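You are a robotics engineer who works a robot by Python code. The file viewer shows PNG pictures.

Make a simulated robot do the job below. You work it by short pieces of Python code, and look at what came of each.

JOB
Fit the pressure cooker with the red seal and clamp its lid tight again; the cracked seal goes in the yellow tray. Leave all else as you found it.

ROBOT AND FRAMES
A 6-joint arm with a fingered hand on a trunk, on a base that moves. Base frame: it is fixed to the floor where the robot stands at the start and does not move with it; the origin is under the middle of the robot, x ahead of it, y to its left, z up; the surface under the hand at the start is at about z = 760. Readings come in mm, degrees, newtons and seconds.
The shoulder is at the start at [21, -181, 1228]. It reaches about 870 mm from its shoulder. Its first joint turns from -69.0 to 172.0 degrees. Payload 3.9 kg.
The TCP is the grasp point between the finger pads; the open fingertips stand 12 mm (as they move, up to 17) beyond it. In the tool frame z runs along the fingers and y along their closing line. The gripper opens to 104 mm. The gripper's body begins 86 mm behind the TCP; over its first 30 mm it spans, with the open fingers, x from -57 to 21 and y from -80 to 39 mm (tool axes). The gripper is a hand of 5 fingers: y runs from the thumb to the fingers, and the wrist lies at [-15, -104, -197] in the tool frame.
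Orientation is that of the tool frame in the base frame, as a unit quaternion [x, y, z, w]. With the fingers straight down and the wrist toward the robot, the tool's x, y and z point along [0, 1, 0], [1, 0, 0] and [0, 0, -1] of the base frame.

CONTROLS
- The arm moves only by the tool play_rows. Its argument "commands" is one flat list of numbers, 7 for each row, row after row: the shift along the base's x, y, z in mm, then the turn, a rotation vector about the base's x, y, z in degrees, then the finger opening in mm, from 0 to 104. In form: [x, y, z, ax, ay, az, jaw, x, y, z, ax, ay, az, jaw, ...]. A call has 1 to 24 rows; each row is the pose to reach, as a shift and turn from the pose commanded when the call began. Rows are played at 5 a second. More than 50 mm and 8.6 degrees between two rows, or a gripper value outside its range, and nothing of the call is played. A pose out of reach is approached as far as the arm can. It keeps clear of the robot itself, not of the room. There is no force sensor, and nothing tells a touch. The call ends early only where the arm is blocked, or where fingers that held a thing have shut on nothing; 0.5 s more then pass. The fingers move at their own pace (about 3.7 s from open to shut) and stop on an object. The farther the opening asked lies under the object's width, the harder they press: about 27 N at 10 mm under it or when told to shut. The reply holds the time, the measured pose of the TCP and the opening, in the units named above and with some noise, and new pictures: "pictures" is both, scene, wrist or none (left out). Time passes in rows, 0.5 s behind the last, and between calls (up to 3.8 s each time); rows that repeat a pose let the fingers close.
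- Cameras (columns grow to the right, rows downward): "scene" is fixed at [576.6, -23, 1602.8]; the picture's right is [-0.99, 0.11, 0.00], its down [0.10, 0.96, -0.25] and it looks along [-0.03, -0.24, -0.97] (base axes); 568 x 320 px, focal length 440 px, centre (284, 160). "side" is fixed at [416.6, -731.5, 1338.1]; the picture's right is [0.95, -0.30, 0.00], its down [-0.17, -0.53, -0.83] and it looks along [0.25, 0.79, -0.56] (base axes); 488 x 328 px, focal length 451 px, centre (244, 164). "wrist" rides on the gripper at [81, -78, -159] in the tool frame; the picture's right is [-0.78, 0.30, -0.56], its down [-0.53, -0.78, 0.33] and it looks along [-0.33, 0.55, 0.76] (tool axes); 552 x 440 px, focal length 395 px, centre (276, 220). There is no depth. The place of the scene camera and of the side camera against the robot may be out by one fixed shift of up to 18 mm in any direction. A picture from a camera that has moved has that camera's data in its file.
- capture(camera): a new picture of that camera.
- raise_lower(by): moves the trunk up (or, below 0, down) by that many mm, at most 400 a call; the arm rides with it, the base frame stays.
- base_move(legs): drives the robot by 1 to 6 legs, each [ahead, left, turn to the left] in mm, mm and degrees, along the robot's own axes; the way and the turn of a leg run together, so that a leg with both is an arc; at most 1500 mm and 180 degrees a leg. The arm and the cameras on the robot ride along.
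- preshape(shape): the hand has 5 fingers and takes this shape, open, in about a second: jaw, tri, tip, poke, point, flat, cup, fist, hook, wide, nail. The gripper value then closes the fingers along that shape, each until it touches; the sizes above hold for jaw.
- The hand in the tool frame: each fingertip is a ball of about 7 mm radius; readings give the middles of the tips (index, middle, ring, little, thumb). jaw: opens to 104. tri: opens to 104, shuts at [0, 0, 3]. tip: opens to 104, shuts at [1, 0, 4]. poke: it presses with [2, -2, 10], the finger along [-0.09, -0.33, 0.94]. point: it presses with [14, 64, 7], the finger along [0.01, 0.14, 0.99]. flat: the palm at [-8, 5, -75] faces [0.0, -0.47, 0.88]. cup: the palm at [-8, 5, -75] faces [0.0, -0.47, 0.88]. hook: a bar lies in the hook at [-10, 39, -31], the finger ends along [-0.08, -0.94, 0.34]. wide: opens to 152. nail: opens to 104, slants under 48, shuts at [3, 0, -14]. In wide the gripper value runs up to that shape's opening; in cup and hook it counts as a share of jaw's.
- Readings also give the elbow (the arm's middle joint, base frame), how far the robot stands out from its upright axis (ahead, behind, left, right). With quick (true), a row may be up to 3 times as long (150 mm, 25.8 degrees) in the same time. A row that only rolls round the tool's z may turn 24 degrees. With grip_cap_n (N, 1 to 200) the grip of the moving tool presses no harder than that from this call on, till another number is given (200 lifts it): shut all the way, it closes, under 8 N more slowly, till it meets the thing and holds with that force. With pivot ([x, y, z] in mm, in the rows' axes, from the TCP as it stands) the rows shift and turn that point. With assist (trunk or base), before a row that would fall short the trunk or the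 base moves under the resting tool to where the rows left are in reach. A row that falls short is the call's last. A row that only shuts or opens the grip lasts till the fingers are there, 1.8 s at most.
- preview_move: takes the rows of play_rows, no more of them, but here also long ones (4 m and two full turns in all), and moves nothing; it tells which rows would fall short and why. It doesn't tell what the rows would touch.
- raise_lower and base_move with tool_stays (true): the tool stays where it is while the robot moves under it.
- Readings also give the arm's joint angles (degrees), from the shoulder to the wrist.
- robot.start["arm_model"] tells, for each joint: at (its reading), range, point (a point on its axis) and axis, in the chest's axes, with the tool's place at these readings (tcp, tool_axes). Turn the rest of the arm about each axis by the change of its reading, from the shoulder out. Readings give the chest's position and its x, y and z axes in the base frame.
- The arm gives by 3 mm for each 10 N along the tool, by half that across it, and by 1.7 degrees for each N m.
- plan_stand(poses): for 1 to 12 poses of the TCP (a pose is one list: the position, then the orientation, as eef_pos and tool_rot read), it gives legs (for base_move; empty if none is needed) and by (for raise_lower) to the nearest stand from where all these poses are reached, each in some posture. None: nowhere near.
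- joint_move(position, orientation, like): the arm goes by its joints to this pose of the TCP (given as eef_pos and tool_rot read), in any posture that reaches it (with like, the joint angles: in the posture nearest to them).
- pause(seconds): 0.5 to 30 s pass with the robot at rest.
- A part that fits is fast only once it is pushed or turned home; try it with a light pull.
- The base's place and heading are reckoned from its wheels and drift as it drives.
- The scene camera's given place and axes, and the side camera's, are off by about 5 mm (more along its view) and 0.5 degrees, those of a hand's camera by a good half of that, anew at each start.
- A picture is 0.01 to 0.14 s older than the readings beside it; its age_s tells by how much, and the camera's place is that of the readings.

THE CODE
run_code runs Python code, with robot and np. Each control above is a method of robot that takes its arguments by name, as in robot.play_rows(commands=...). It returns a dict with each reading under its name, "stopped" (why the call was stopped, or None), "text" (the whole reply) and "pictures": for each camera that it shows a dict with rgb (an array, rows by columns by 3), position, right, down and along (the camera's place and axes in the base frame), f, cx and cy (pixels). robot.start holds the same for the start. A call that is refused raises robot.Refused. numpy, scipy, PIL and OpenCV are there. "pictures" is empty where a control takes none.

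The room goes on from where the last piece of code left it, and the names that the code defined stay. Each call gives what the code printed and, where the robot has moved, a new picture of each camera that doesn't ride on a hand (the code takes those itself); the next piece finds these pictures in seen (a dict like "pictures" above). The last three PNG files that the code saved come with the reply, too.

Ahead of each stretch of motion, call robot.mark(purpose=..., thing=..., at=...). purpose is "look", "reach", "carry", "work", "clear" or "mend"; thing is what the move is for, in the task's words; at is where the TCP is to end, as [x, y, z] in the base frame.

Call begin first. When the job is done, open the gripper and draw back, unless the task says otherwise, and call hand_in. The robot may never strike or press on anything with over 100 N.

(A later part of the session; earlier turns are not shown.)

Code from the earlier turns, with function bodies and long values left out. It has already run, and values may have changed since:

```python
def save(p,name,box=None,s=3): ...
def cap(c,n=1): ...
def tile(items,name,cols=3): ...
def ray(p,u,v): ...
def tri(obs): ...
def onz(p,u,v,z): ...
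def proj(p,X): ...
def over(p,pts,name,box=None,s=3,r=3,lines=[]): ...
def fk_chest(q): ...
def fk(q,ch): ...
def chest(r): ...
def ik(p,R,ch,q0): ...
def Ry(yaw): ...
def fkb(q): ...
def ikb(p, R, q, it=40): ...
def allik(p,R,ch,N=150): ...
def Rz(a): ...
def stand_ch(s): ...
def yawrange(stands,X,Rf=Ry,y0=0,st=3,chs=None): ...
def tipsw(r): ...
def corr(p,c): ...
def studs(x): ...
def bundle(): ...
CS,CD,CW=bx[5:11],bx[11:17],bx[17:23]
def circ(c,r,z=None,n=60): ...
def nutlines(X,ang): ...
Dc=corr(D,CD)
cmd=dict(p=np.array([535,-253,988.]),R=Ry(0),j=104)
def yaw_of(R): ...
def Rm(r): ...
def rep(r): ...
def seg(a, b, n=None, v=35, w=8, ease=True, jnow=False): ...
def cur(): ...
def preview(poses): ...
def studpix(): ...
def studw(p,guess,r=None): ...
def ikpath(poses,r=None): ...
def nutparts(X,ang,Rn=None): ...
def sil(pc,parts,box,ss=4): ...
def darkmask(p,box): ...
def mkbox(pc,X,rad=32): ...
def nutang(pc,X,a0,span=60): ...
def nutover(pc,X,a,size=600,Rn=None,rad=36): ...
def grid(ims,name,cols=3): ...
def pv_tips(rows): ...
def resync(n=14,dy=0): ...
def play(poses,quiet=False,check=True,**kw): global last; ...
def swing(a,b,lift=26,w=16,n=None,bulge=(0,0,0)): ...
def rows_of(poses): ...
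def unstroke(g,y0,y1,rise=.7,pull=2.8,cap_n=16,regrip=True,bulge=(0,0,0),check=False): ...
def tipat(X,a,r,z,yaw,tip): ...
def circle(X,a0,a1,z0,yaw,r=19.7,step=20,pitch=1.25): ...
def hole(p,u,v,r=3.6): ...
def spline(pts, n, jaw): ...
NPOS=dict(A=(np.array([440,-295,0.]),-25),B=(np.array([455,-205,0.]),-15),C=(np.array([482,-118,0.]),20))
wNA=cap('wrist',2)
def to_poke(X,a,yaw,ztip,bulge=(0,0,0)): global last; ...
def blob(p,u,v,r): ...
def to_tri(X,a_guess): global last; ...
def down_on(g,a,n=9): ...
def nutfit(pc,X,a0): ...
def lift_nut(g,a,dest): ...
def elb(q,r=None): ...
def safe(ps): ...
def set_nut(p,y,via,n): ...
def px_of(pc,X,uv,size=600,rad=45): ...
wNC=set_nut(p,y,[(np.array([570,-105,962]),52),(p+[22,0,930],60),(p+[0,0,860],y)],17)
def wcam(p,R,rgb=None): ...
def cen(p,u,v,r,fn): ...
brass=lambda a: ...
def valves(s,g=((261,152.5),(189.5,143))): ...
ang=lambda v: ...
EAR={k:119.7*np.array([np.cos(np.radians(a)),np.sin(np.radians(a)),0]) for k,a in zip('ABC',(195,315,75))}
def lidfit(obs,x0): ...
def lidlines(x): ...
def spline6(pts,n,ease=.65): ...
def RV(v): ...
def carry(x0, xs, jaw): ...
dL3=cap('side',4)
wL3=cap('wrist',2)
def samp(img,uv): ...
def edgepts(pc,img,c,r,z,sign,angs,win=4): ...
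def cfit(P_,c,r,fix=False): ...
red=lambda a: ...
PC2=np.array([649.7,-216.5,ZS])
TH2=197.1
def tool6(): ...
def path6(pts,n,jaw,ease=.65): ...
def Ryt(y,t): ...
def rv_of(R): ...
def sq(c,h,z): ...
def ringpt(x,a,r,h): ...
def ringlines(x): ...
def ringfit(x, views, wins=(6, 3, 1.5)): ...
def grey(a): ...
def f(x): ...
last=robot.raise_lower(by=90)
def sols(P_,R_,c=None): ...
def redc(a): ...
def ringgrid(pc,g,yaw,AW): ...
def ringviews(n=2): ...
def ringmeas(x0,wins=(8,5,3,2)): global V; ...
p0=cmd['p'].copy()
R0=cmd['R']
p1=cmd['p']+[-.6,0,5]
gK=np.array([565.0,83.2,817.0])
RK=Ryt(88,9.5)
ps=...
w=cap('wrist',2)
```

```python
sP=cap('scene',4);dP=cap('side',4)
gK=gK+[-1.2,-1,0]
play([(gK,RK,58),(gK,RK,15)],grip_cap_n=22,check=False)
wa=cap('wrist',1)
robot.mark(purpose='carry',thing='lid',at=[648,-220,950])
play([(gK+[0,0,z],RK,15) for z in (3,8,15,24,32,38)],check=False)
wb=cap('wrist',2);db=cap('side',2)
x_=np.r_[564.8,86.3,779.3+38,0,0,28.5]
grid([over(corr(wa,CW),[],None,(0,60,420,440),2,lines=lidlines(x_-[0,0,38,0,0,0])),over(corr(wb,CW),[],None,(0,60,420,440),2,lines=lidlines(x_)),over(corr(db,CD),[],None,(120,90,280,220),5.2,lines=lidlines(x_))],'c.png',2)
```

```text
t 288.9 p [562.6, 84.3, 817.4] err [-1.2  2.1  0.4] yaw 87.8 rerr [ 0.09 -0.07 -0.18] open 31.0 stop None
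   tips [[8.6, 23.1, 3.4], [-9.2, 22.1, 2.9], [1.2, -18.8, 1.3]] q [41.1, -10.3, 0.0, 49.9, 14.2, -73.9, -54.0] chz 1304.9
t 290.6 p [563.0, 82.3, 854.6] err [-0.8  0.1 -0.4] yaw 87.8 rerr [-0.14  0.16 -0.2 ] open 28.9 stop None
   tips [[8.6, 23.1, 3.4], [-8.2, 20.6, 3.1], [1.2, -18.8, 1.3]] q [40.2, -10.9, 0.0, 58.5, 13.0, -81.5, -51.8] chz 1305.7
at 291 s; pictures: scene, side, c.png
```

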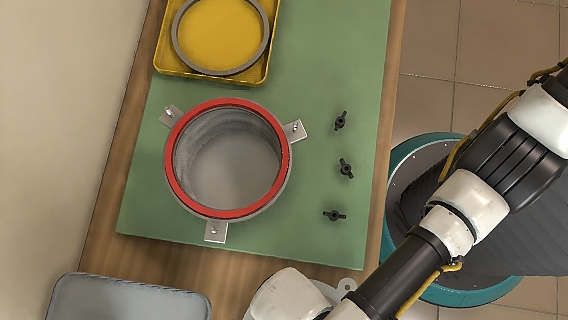

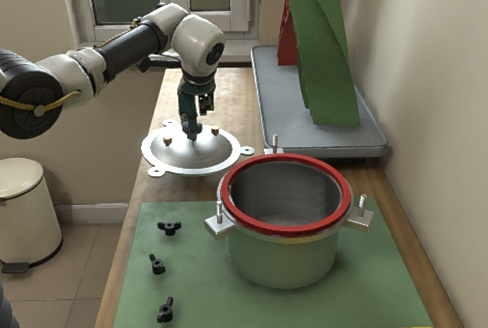

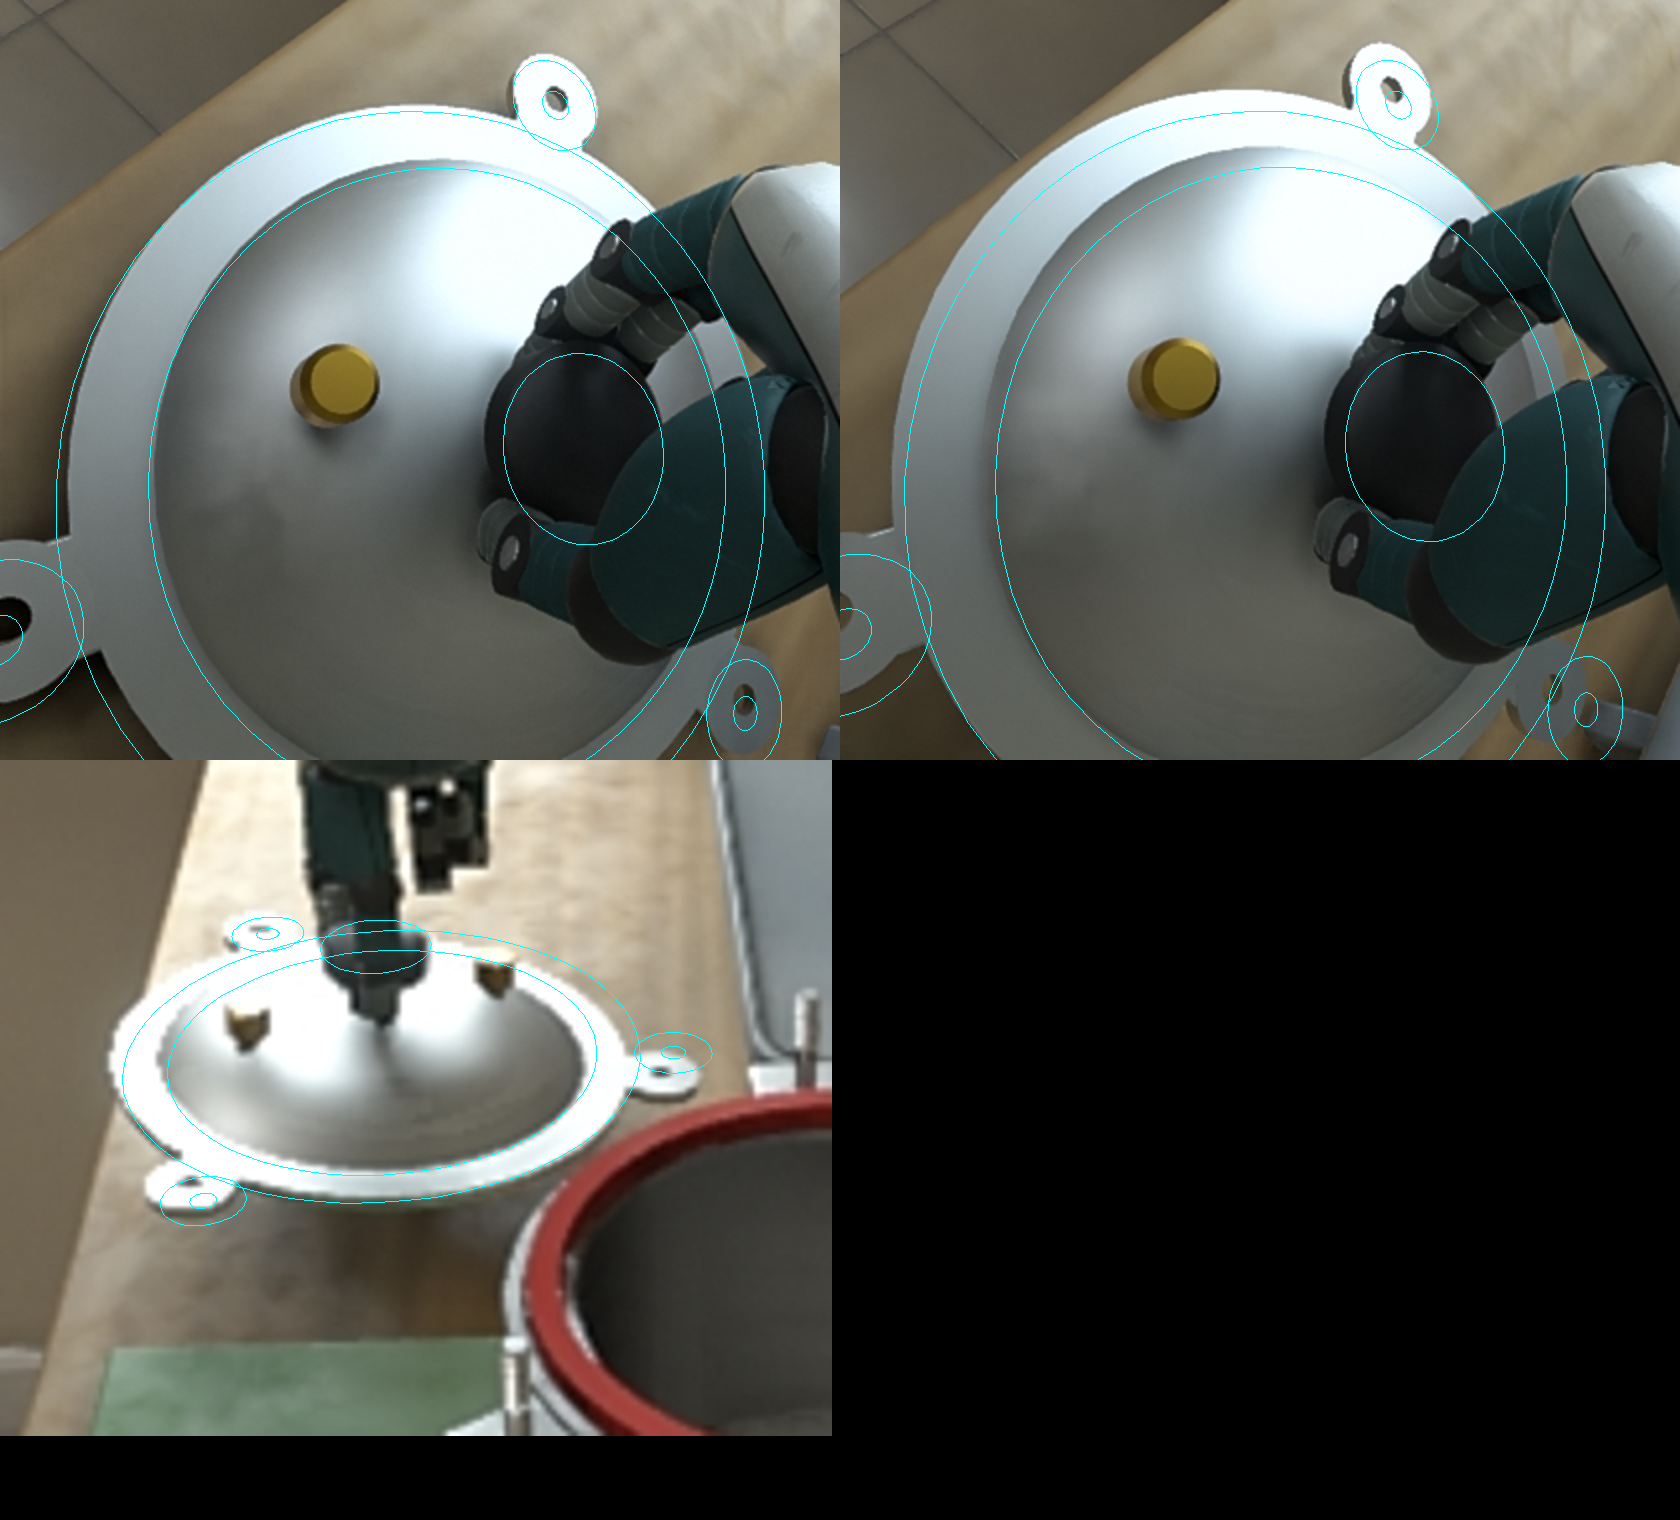

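```python
wc_=corr(wb,CW)
xl=lidfit([(wc_,'C',275.5,104.5,1.5),(wc_,'B',356,405,1.5),(Dc,'A',120+190/5.2,90+(1182-760)/5.2,.5),(Dc,'B',120+660/5.2,90+(1072-760)/5.2,.5),(Dc,'C',120+256/5.2,90+(932-760)/5.2,.7)],[565,87,817,0,0,28])
XT=np.array([649.7,-216.5,912.5,0,0,2.1])
xs=spline6([xl,[566,80,880,0,0,28],[582,40,950,0,0,25],[618,-80,974,0,0,14],[647,-200,968,0,0,3],[649.7,-216.5,950,0,0,2.1]],24)
play(safe(carry(xl,xs,15)))
V=ringviews(3)
def earview(x,V,rad=26,size=420,model=True):
    R=RV(x[3:]);ims=[]
    for pc in V:
        for k in 'ABC':
            X=R@EAR[k]+x[:3];u,v=proj(pc,X);h=int(rad*pc['f']/((X-pc['position'])@pc['along']));box=(int(u)-h,int(v)-h,int(u)+h,int(v)+h)
            ims.append(over(pc,[studs([*PC2,119.7,TH2])[k]],None,box,size/2/h,lines=lidlines(x) if model else []))
    grid(ims,'c.png',3)
earview(xs[-1],V)
```

```text
lid [560.03  88.49 816.83   0.93   5.33  28.69] res [-0.13  0.22  0.77 -0.13 -0.25  0.   -0.16  0.67 -0.14 -0.29]
t 296.5 p [646.2, -220.9, 989.2] err [-0.74  1.57  0.89] yaw 60.1 rerr [-0.1  -0.17 -0.37] open 28.9 stop None
   tips [[7.6, 23.4, 2.9], [-8.2, 20.6, 3.3], [0.3, -20.7, 1.7]] q [24.9, 32.8, 0.0, 100.3, 42.5, -95.1, -23.5] chz 1305.1
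at 296 s; pictures: scene, side, c.png
```

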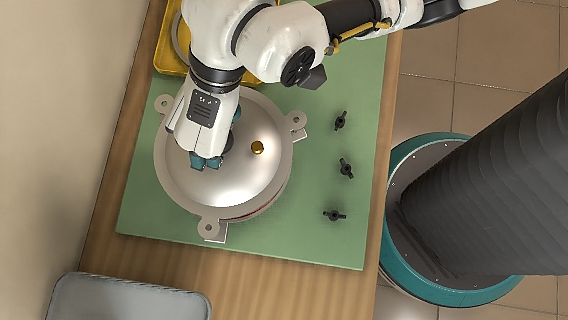

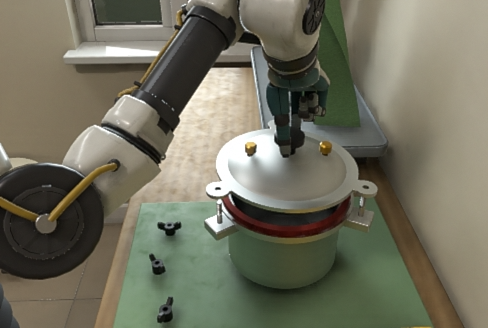

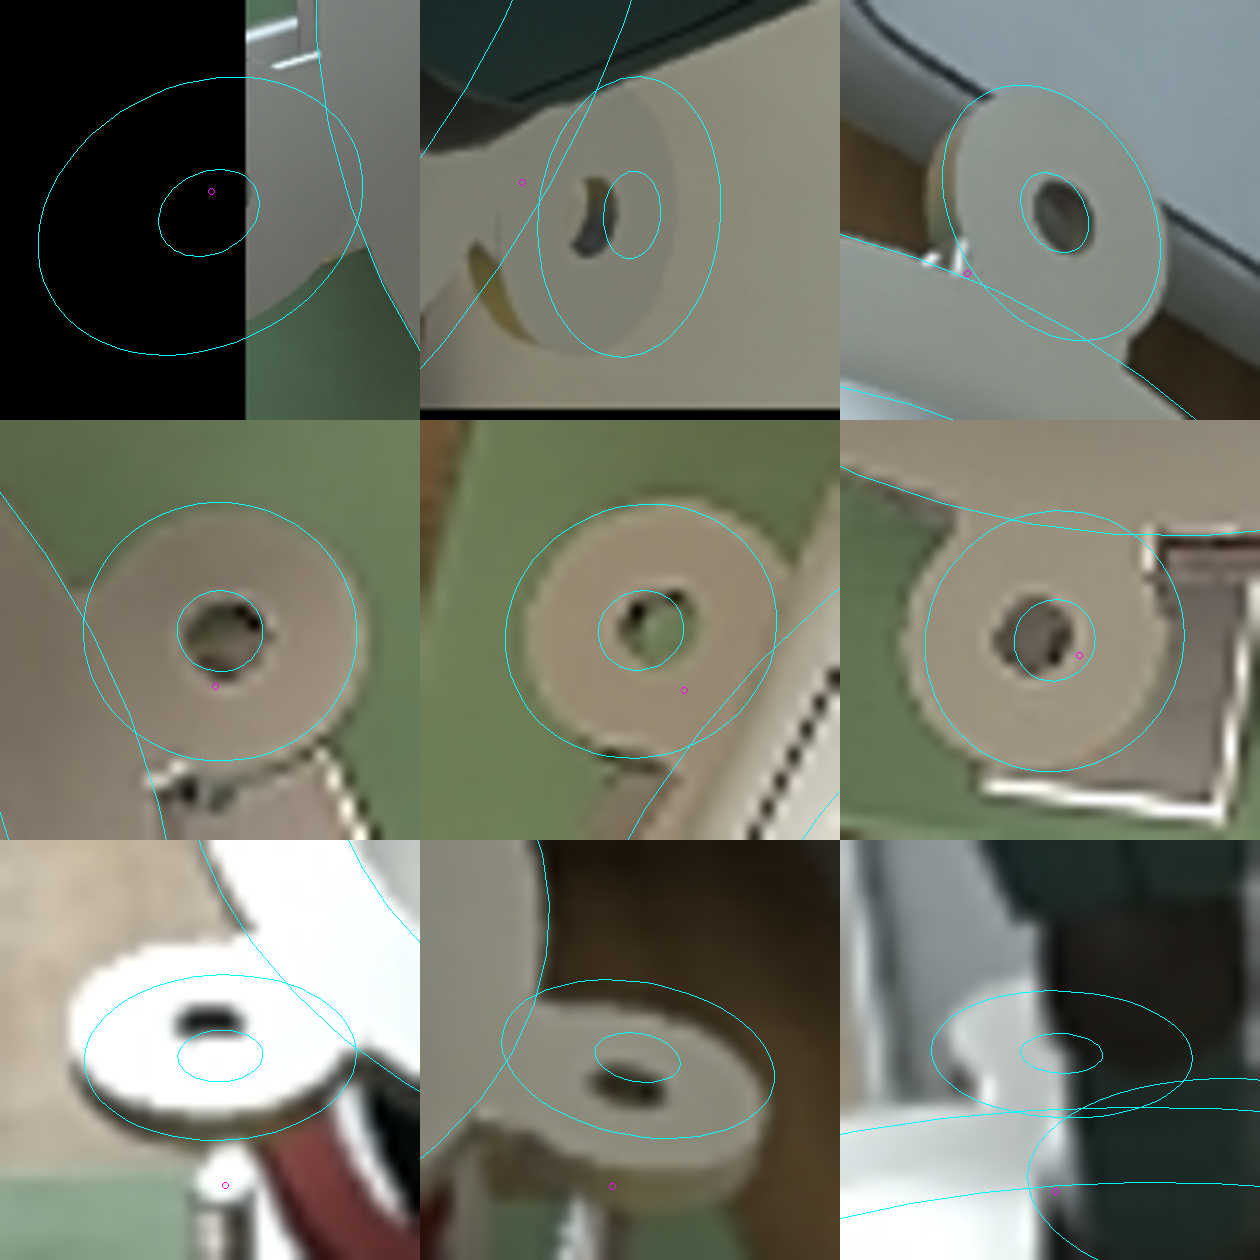

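```python
def tilept(x,pc,k,uv,rad=26,size=420):
    X=RV(x[3:])@EAR[k]+x[:3];u,v=proj(pc,X);h=int(rad*pc['f']/((X-pc['position'])@pc['along']))
    s=size/2/h;return int(u)-h+(uv[0]%size)/s,int(v)-h+(uv[1]%size)/s
def fit_tiles(x,V,pts): return lidfit([(V[i],k,*tilept(x,V[i],k,uv),[2.5,.3,.3][i]) for i,k,uv in pts],x)
xl=fit_tiles(xs[-1],V,[(0,'B',(591,217)),(0,'C',(1064,215)),(1,'A',(226,640)),(1,'B',(659,629)),(1,'C',(1035,635)),(2,'A',(208,1022)),(2,'B',(628,1087))])
XH=np.array([649.7,-216.5,939,0,0,2.05])
play(safe(carry(xl,spline6([xl,XH],5),15)),check=False)
V=ringviews(3);earview(XH,V)
```

```text
lid [ 649.72 -216.34  950.48    0.8     1.69    1.05] res [ 1.06  0.48  0.84  0.07  0.48 -0.32  0.46 -0.21  0.11  0.95  0.6   0.13  0.04  0.23]
t 297.9 p [644.9, -222.0, 977.3] err [-1.    0.18  0.48] yaw 61.1 rerr [ 0.24 -0.02 -0.16] open 28.9 stop None
   tips [[7.6, 23.4, 2.9], [-8.2, 20.6, 3.3], [0.3, -20.7, 1.7]] q [23.1, 31.9, 0.0, 100.6, 40.9, -92.9, -25.4] chz 1305.1
at 298 s; pictures: scene, side, c.png
```

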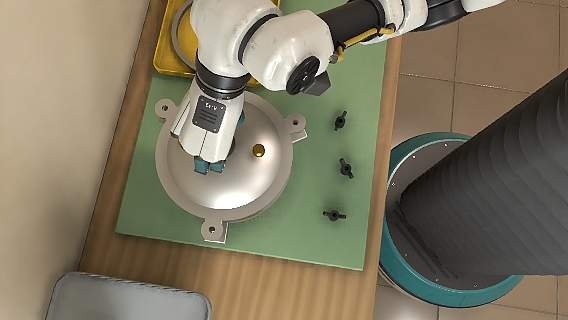

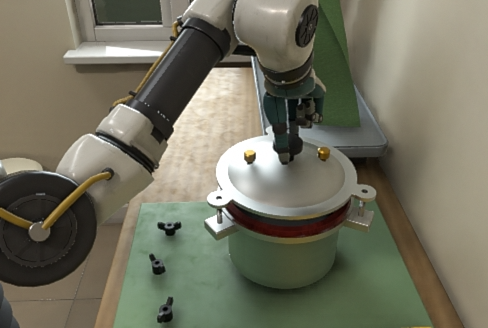

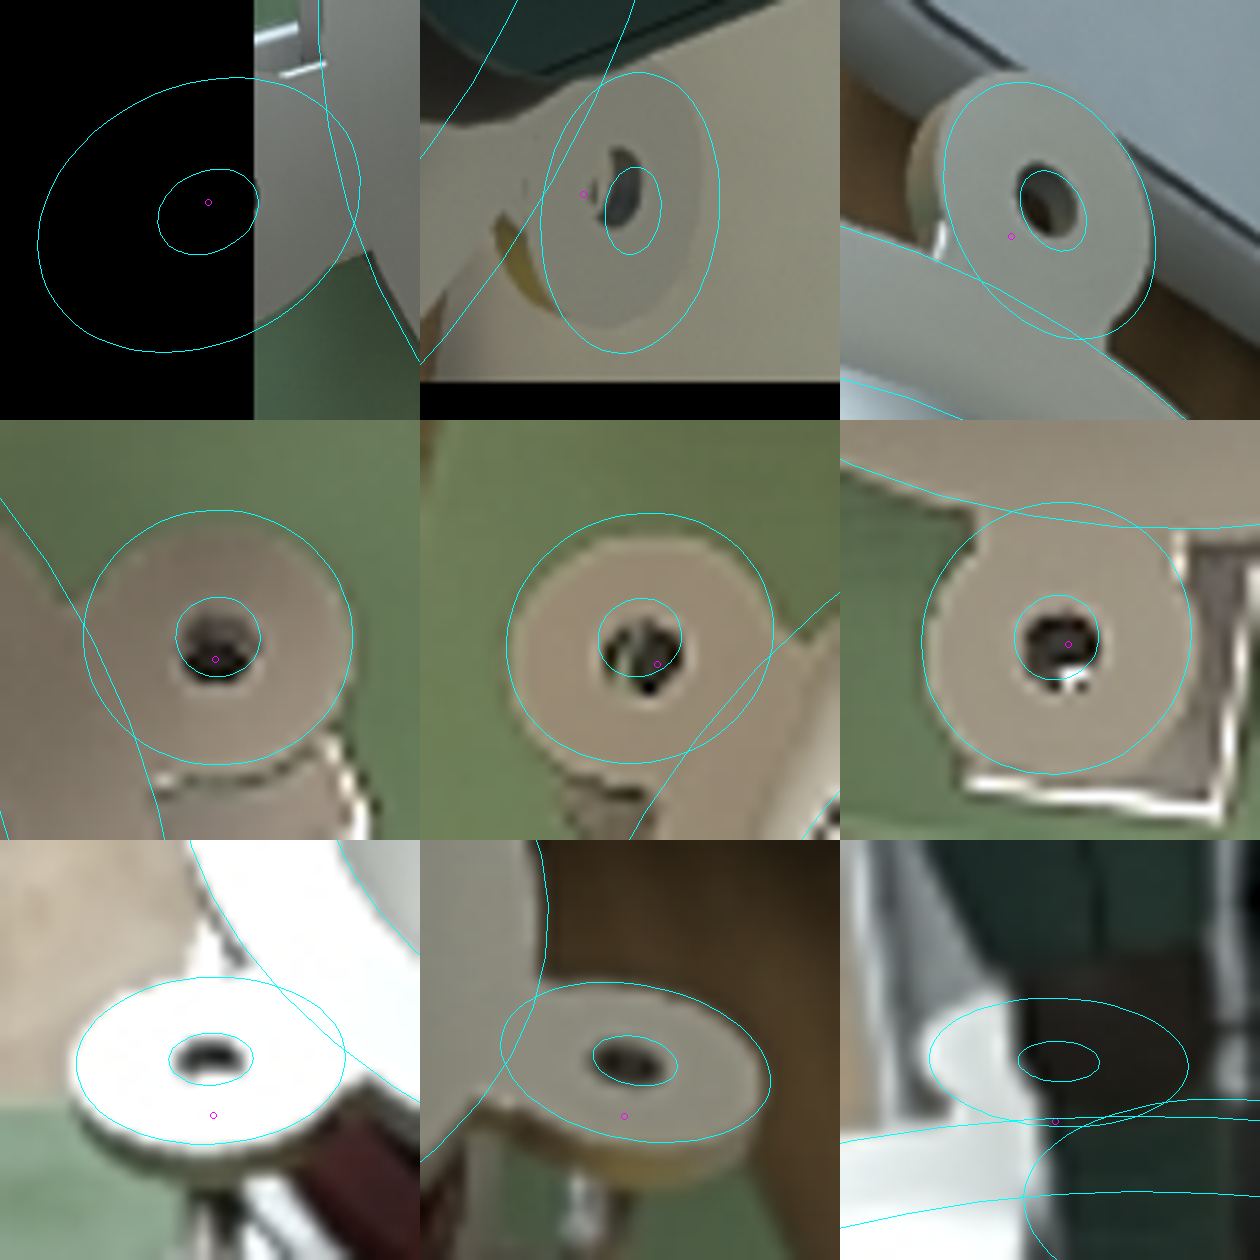

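```python
xl=fit_tiles(XH,V,[(0,'B',(616,189)),(0,'C',(1048,201)),(1,'A',(218,648)),(1,'B',(642,657)),(1,'C',(1060,652)),(2,'A',(208,1062)),(2,'B',(627,1066))])
xs=[np.r_[XH[:2],z,XH[3:]] for z in (938.3,937.6,936,934,932,930)]
play(carry(xl,xs,15),check=False)
V=ringviews(3);earview(xs[-1],V)
```

```text
lid [ 649.7  -215.04  937.68    0.38    0.15    2.21] res [ 0.42  0.21  0.03 -0.05  0.01  0.37  0.28  0.09  0.29 -0.37  0.46 -0.16 -0.02 -0.01]
t 299.4 p [645.0, -222.4, 969.2] err [-0.79  0.97  0.02] yaw 60.9 rerr [-0.02 -0.08 -0.14] open 28.9 stop None
   tips [[7.6, 23.4, 2.9], [-8.2, 20.6, 3.3], [0.3, -20.7, 1.7]] q [22.4, 31.5, 0.0, 100.5, 39.7, -92.2, -26.0] chz 1305.1
at 299 s; pictures: scene, side, c.png
```

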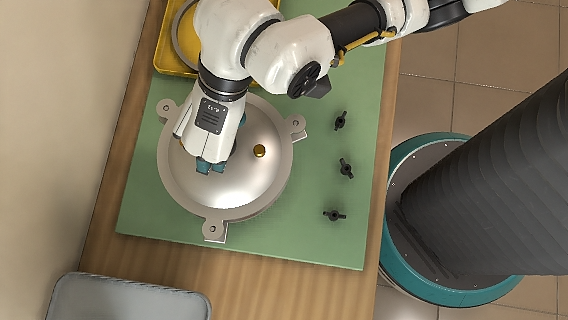

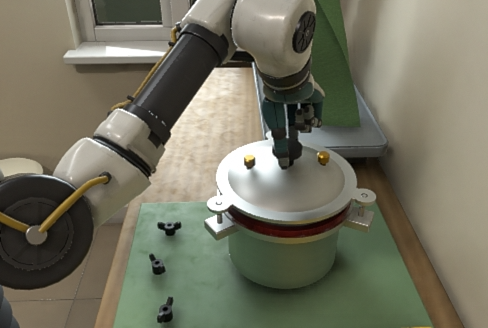

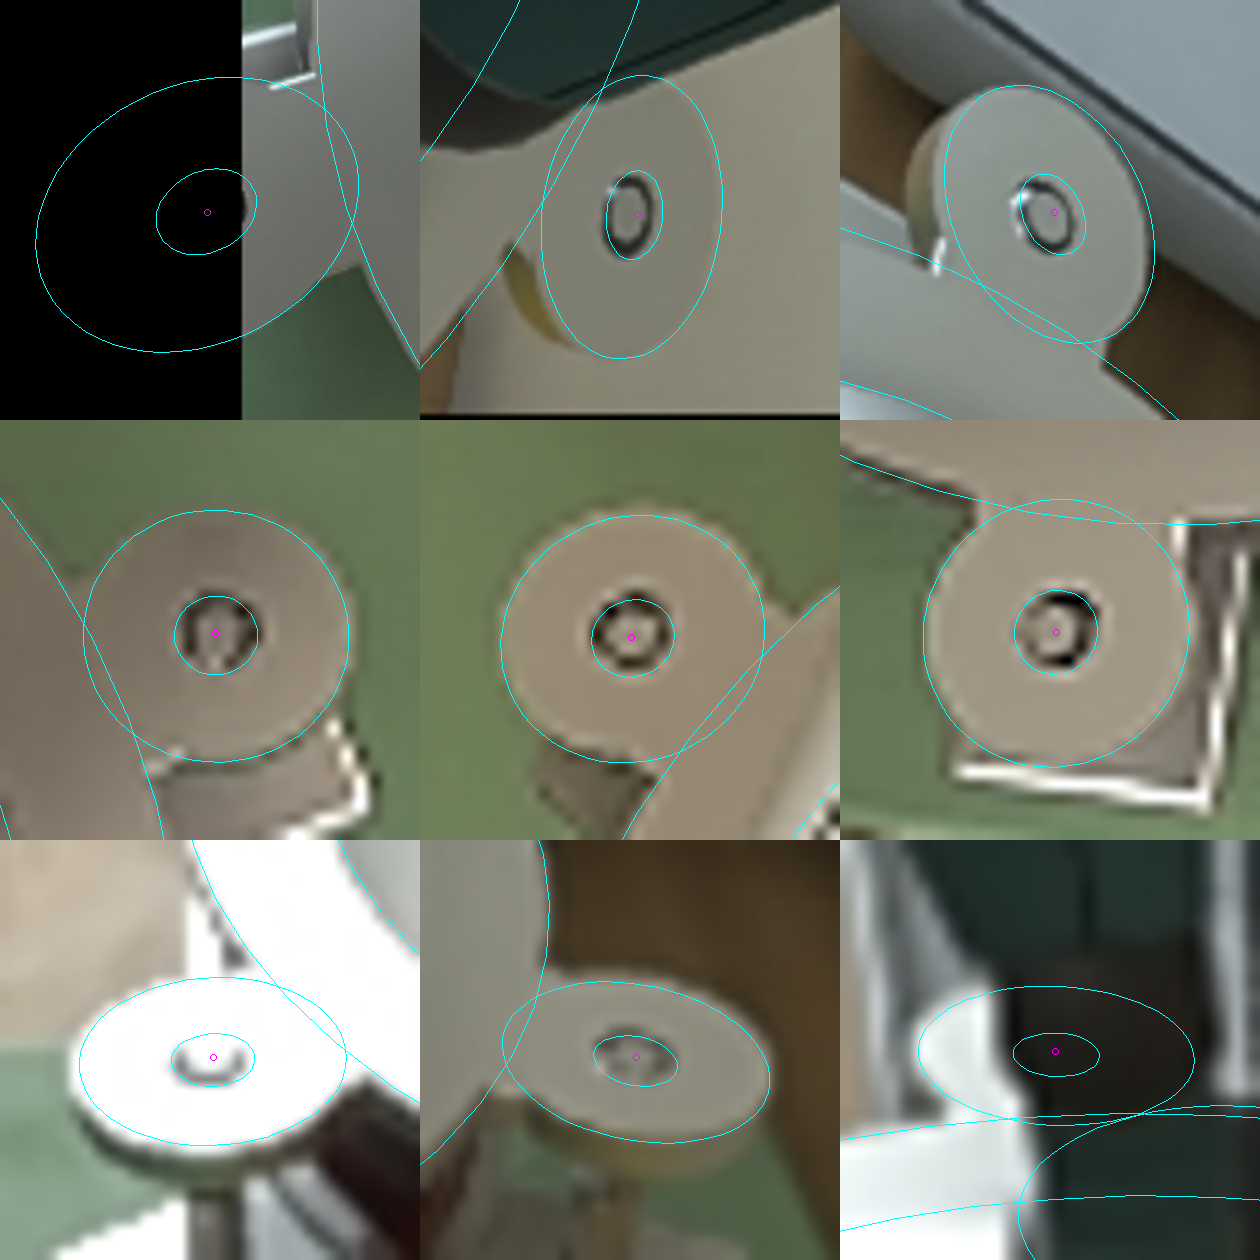

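```python
p0=cmd['p'].copy();R0=cmd['R']
play([(p0-[0,0,dz],R0,15) for dz in (2,5,8,11,14,16.5,18.5)],check=False)
V=ringviews(3);earview(XT,V)
```

```text
t 301.3 p [646.4, -223.8, 951.9] err [ 0.61 -0.43  1.22] yaw 61.0 rerr [ 0.21 -0.12  0.01] open 28.9 stop None
   tips [[7.6, 23.4, 2.9], [-8.2, 20.6, 3.3], [0.3, -20.7, 1.7]] q [21.2, 30.9, 0.0, 98.7, 39.1, -89.7, -27.3] chz 1305.4
at 301 s; pictures: scene, side, c.png
```

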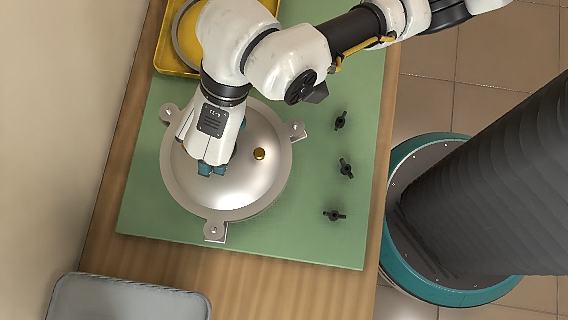

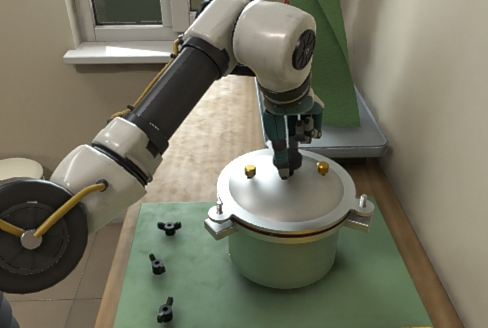

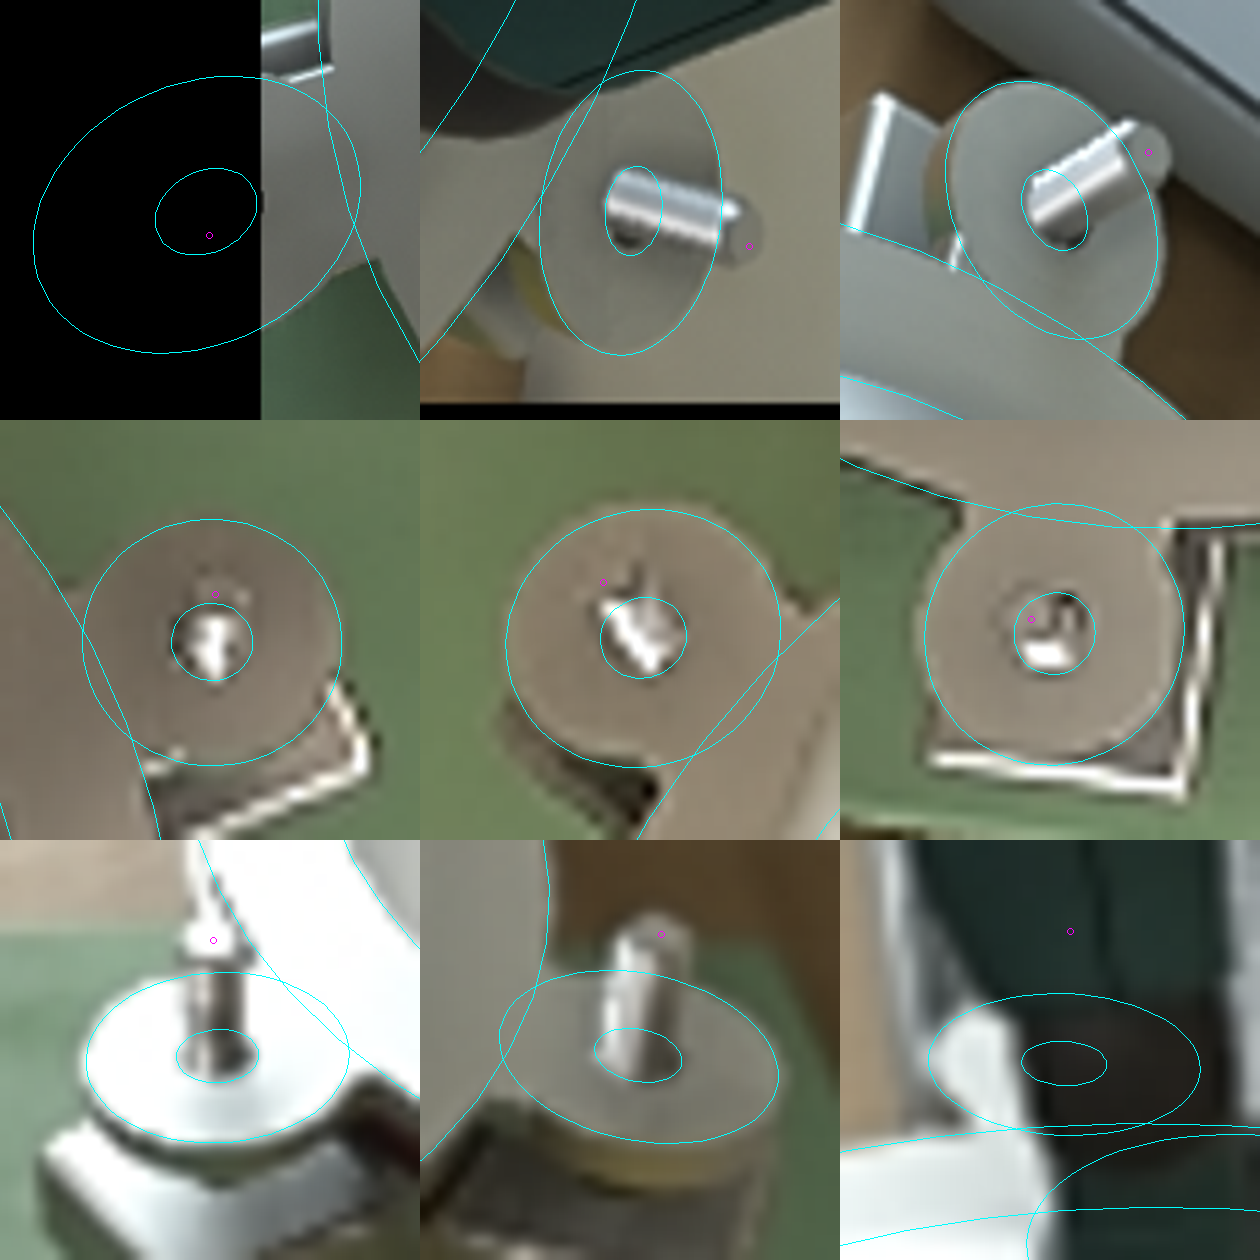

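```python
robot.mark(purpose='clear',thing='lid',at=(cmd['p']+[0,0,45]).tolist())
play([(cmd['p']+[0,0,1],R0,62)],check=False)
NUT={}
for k,a0 in (('A',-30),('B',20),('C',75)):
    Xs,a=nutfit(corr(sP,CS),NPOS[k][0]+[0,0,791],a0);Xd,ad=nutfit(corr(dP,CD),NPOS[k][0]+[0,0,791],a);print(k,Xs,a,Xd,ad);NUT[k]=((Xs+Xd)/2,a)
print(nutfit(corr(wNA,CW),NPOS['A'][0]+[0,0,791],-30),nutfit(corr(wNC,CW),NPOS['C'][0]+[0,0,791],75))
```

```text
t 302.8 p [646.5, -222.5, 951.5] err [ 0.71  0.87 -0.18] yaw 60.8 rerr [ 0.43 -0.2  -0.23] open 62.7 stop None
   tips [[8.7, 39.3, 3.6], [-7.8, 38.4, 4.2], [-0.1, -39.3, 3.6]] q [21.4, 30.7, 0.0, 98.4, 39.1, -89.4, -27.4] chz 1304.7
A [ 439.86 -295.02  791.  ] -34.413396267242625 [ 439.49 -297.01  791.  ] -32.85783496230313
B [ 441.92 -201.24  791.  ] 21.982240544335298 [ 441.11 -204.36  791.  ] 16.813754363536823
C [ 475.32 -117.41  791.  ] 73.2942341461558 [ 475.14 -119.48  791.  ] 70.18156322911285
(array([ 441.47, -294.81,  791.  ]), np.float64(-33.81953722484677)) (array([ 476.34, -117.42,  791.  ]), np.float64(75.8278936701505))
at 303 s; pictures: scene, side
```

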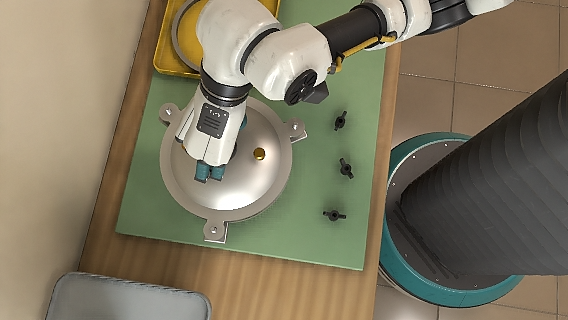

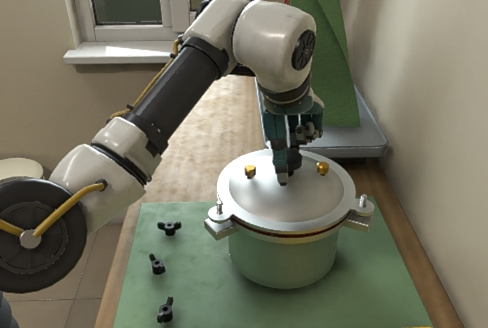

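```python
NUT=dict(A=(np.array([440.8,-294.9,791]),-34),B=(np.array([442.6,-201.2,791]),22),C=(np.array([476,-117.4,791]),74))
cmd['p']+=[0,.5,.2]
X,a=NUT['C'];g=X+[0,0,-3]
robot.mark(purpose='reach',thing='left wing nut',at=g.tolist())
play(safe(path6([(cmd['p']+[1,2,42],tool6()[3:]*[.7,.7,1]),([560,-165,992],66),(g+[14,-5,140],72),(g+[0,0,50],a),(g+[0,0,20],a),(g,a)],21,[62]*5+[30])))
w=cap('wrist',2);X2,a2=nutfit(corr(w,CW),X,a);print(X2,a2)
nutover(corr(w,CW),X2,a2,rad=45).save('c.png')
```

```text
t 308.2 p [475.0, -118.6, 787.4] err [-1.  -1.2 -0.6] yaw 73.6 rerr [ 0.23 -0.03 -0.44] open 28.8 stop None
   tips [[8.9, 21.8, 4.3], [-8.5, 22.4, 3.5], [0.3, -23.5, 3.6]] q [-1.9, 9.5, 0.0, 104.3, 34.0, -73.5, -42.0] chz 1304.2
[ 478.09 -116.46  791.  ] 75.22896825206753
at 308 s; pictures: scene, side, c.png
```

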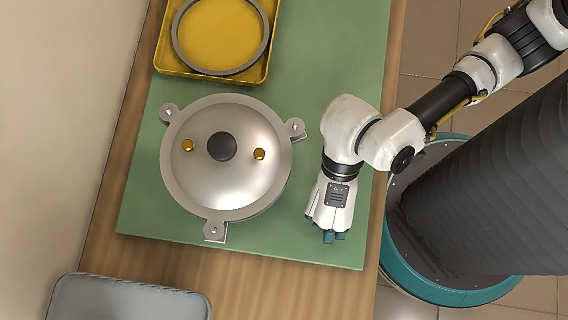

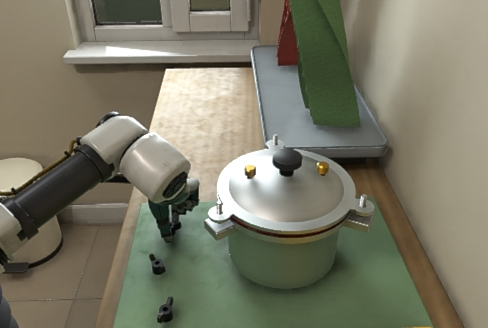

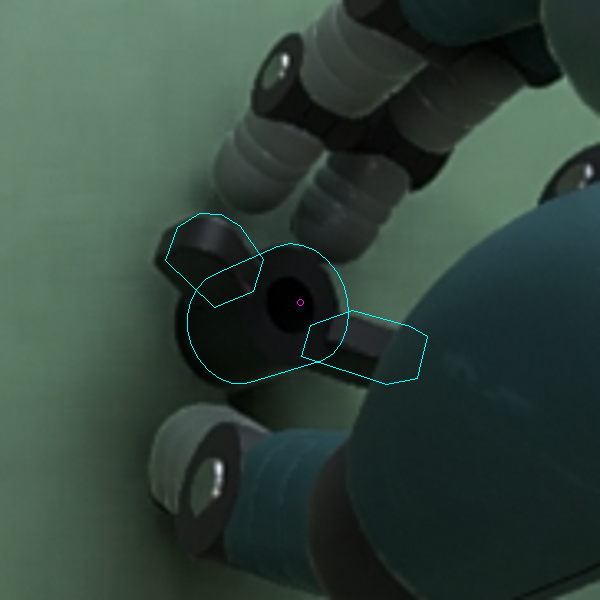

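```python
STD=studs([*PC2,119.7,TH2])
g=g+[.7,.5,0]
play([(g,Ry(a),0)],grip_cap_n=12,check=False)
if last['opening']>13: play([(g,Ry(a),0)],check=False)
wa=cap('wrist',2);ra=last
h=STD['C']+[0,0,20.5];y=85
robot.mark(purpose='carry',thing='left wing nut',at=(STD['C']+[0,0,2]).tolist())
play(safe(path6([(g+[0,0,70],a),(g+[25,0,150],76),([585,-106,968],80),(h+[-15,0,12],y),(h,y)],20,0)))
V=ringviews(3)
def nutstud(V,X,y,extra=[]):
    L=[circ(X,3),circ(X,4,X[2]-1),circ(X,4,X[2]-18)];Xn=np.array(last['eef_pos'])+[0,0,3]
    ims=[]
    for pc in extra+list(V):
        if pc['f']==395: ims.append(over(pc,[],None,(215,245,315,335),7.5))
        else:
            box=mkbox(pc,X+[0,0,5],36);ims.append(over(pc,[],None,box,675/(box[2]-box[0]),lines=L+[circ(Xn,9),circ(Xn,9,Xn[2]-18)]))
    grid(ims,'c.png',2)
nutstud(V,STD['C'],y,[corr(wa,CW)])
```

```text
t 309.8 p [476.4, -117.9, 786.7] err [-0.3 -1.  -1.3] yaw 73.6 rerr [ 0.23 -0.03 -0.44] open 9.6 stop None
   tips [[9.2, 11.3, 4.6], [-8.9, 13.3, 4.3], [-0.3, -13.1, 3.5]] q [-1.7, 9.5, 0.0, 103.9, 34.1, -73.4, -42.1] chz 1304.2
t 314.9 p [675.7, -97.5, 950.7] err [-0.72  2.32 -0.2 ] yaw 84.7 rerr [ 0.    0.   -0.27] open 10.0 stop None
   tips [[7.9, 11.1, 3.9], [-8.2, 11.4, 3.6], [0.2, -14.0, 2.9]] q [41.9, 18.1, 0.0, 70.7, 46.3, -92.3, -53.9] chz 1304.7
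at 315 s; pictures: scene, side, c.png
```

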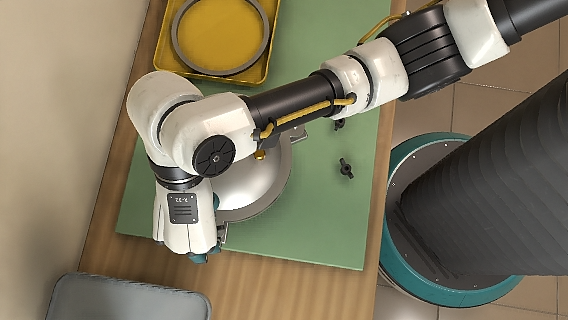

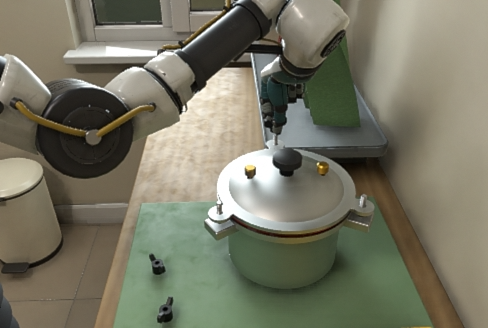

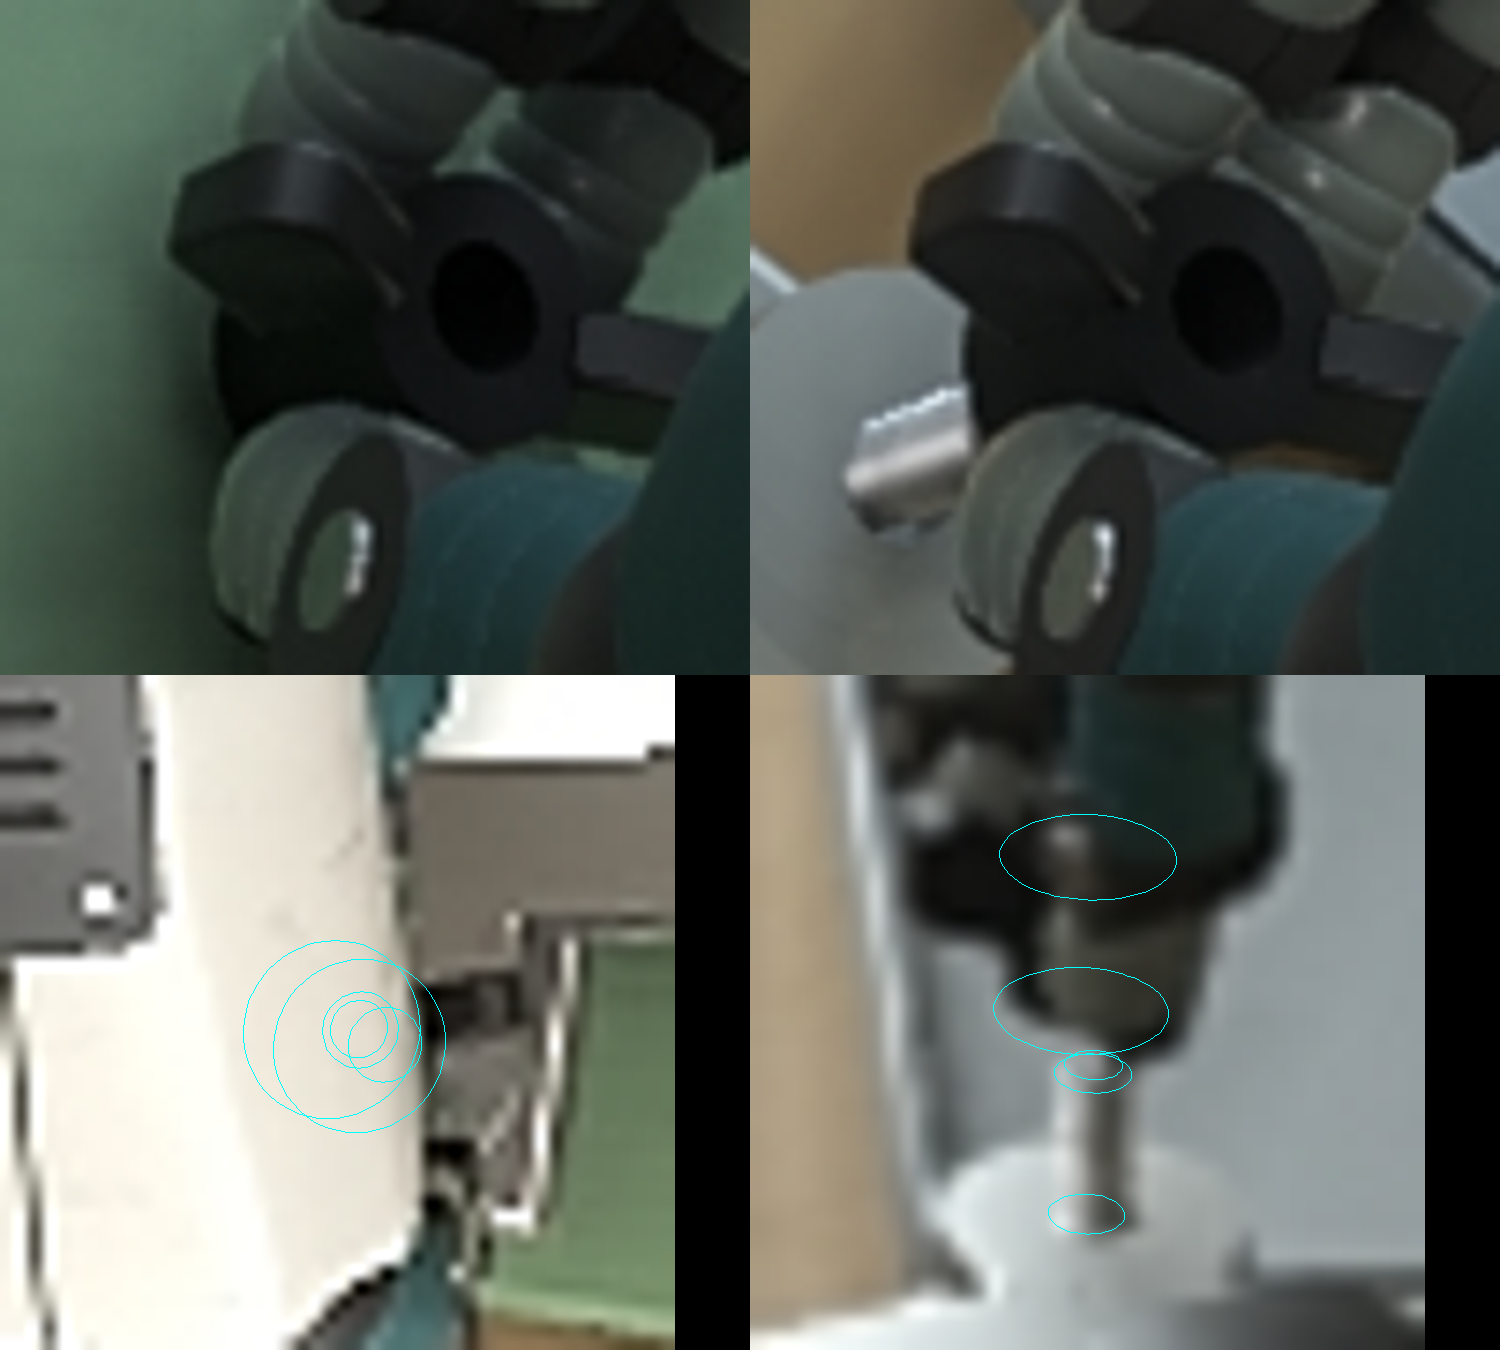

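```python
def align(V,hole_uv,stud_uv,dz=3.4):
    pc=wcam(cmd['p'],cmd['R'],V[0]['rgb'])
    f=lambda uv:(215+(uv[0]%750)/7.5,245+uv[1]/7.5)
    Xn=onz(pc,*f(hole_uv),cmd['p'][2]+dz);Xs=onz(pc,*f(stud_uv),912.5)
    print('nut',Xn,'rel',Xn-cmd['p'],'stud',Xs,'diff',(Xs-Xn)[:2])
    q=dict(pc);q['rgb']=(255*(pc['rgb']/255.)**.6).astype(np.uint8)
    over(q,[],'c.png',(215,255,305,330),13,lines=[circ(Xn,4.1),circ(Xn,9),circ(Xn,9,Xn[2]-18),circ(Xs,4),circ(Xs,4,929.4)])
    return Xn,Xs
Xn,Xs=align(V,(1227,309),(893,478));print(STD['C'])
```

```text
nut [675.34 -99.83 954.3 ] rel [-1.08 -0.    3.4 ] stud [ 674.82 -104.35  912.5 ] diff [-0.52 -4.52]
[676.42 -99.82 930.4 ]
at 315 s; pictures: c.png
```

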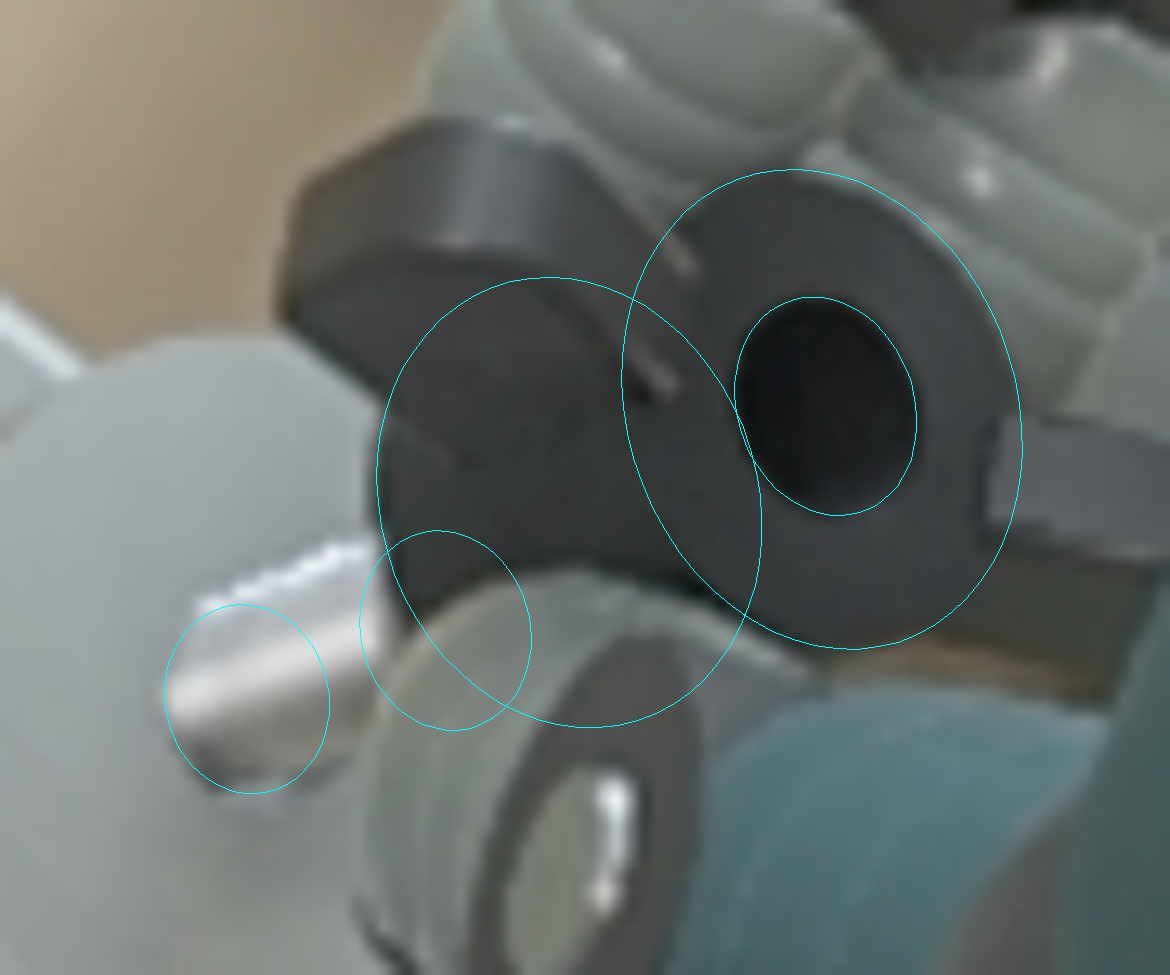

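```python
p0=cmd['p']+[-.3,-3.5,-3]
play(seg(cur(),(p0,85,0),n=2),check=False)
V=ringviews(3);nutstud(V,STD['C'],y)
```

```text
t 315.7 p [676.0, -102.2, 947.4] err [-0.12  1.12 -0.5 ] yaw 84.7 rerr [ 0.    0.   -0.27] open 10.0 stop None
   tips [[7.9, 11.1, 3.9], [-8.2, 11.4, 3.6], [0.2, -14.0, 2.9]] q [41.4, 18.5, 0.0, 70.8, 46.7, -92.0, -54.1] chz 1304.7
at 316 s; pictures: scene, side, c.png
```

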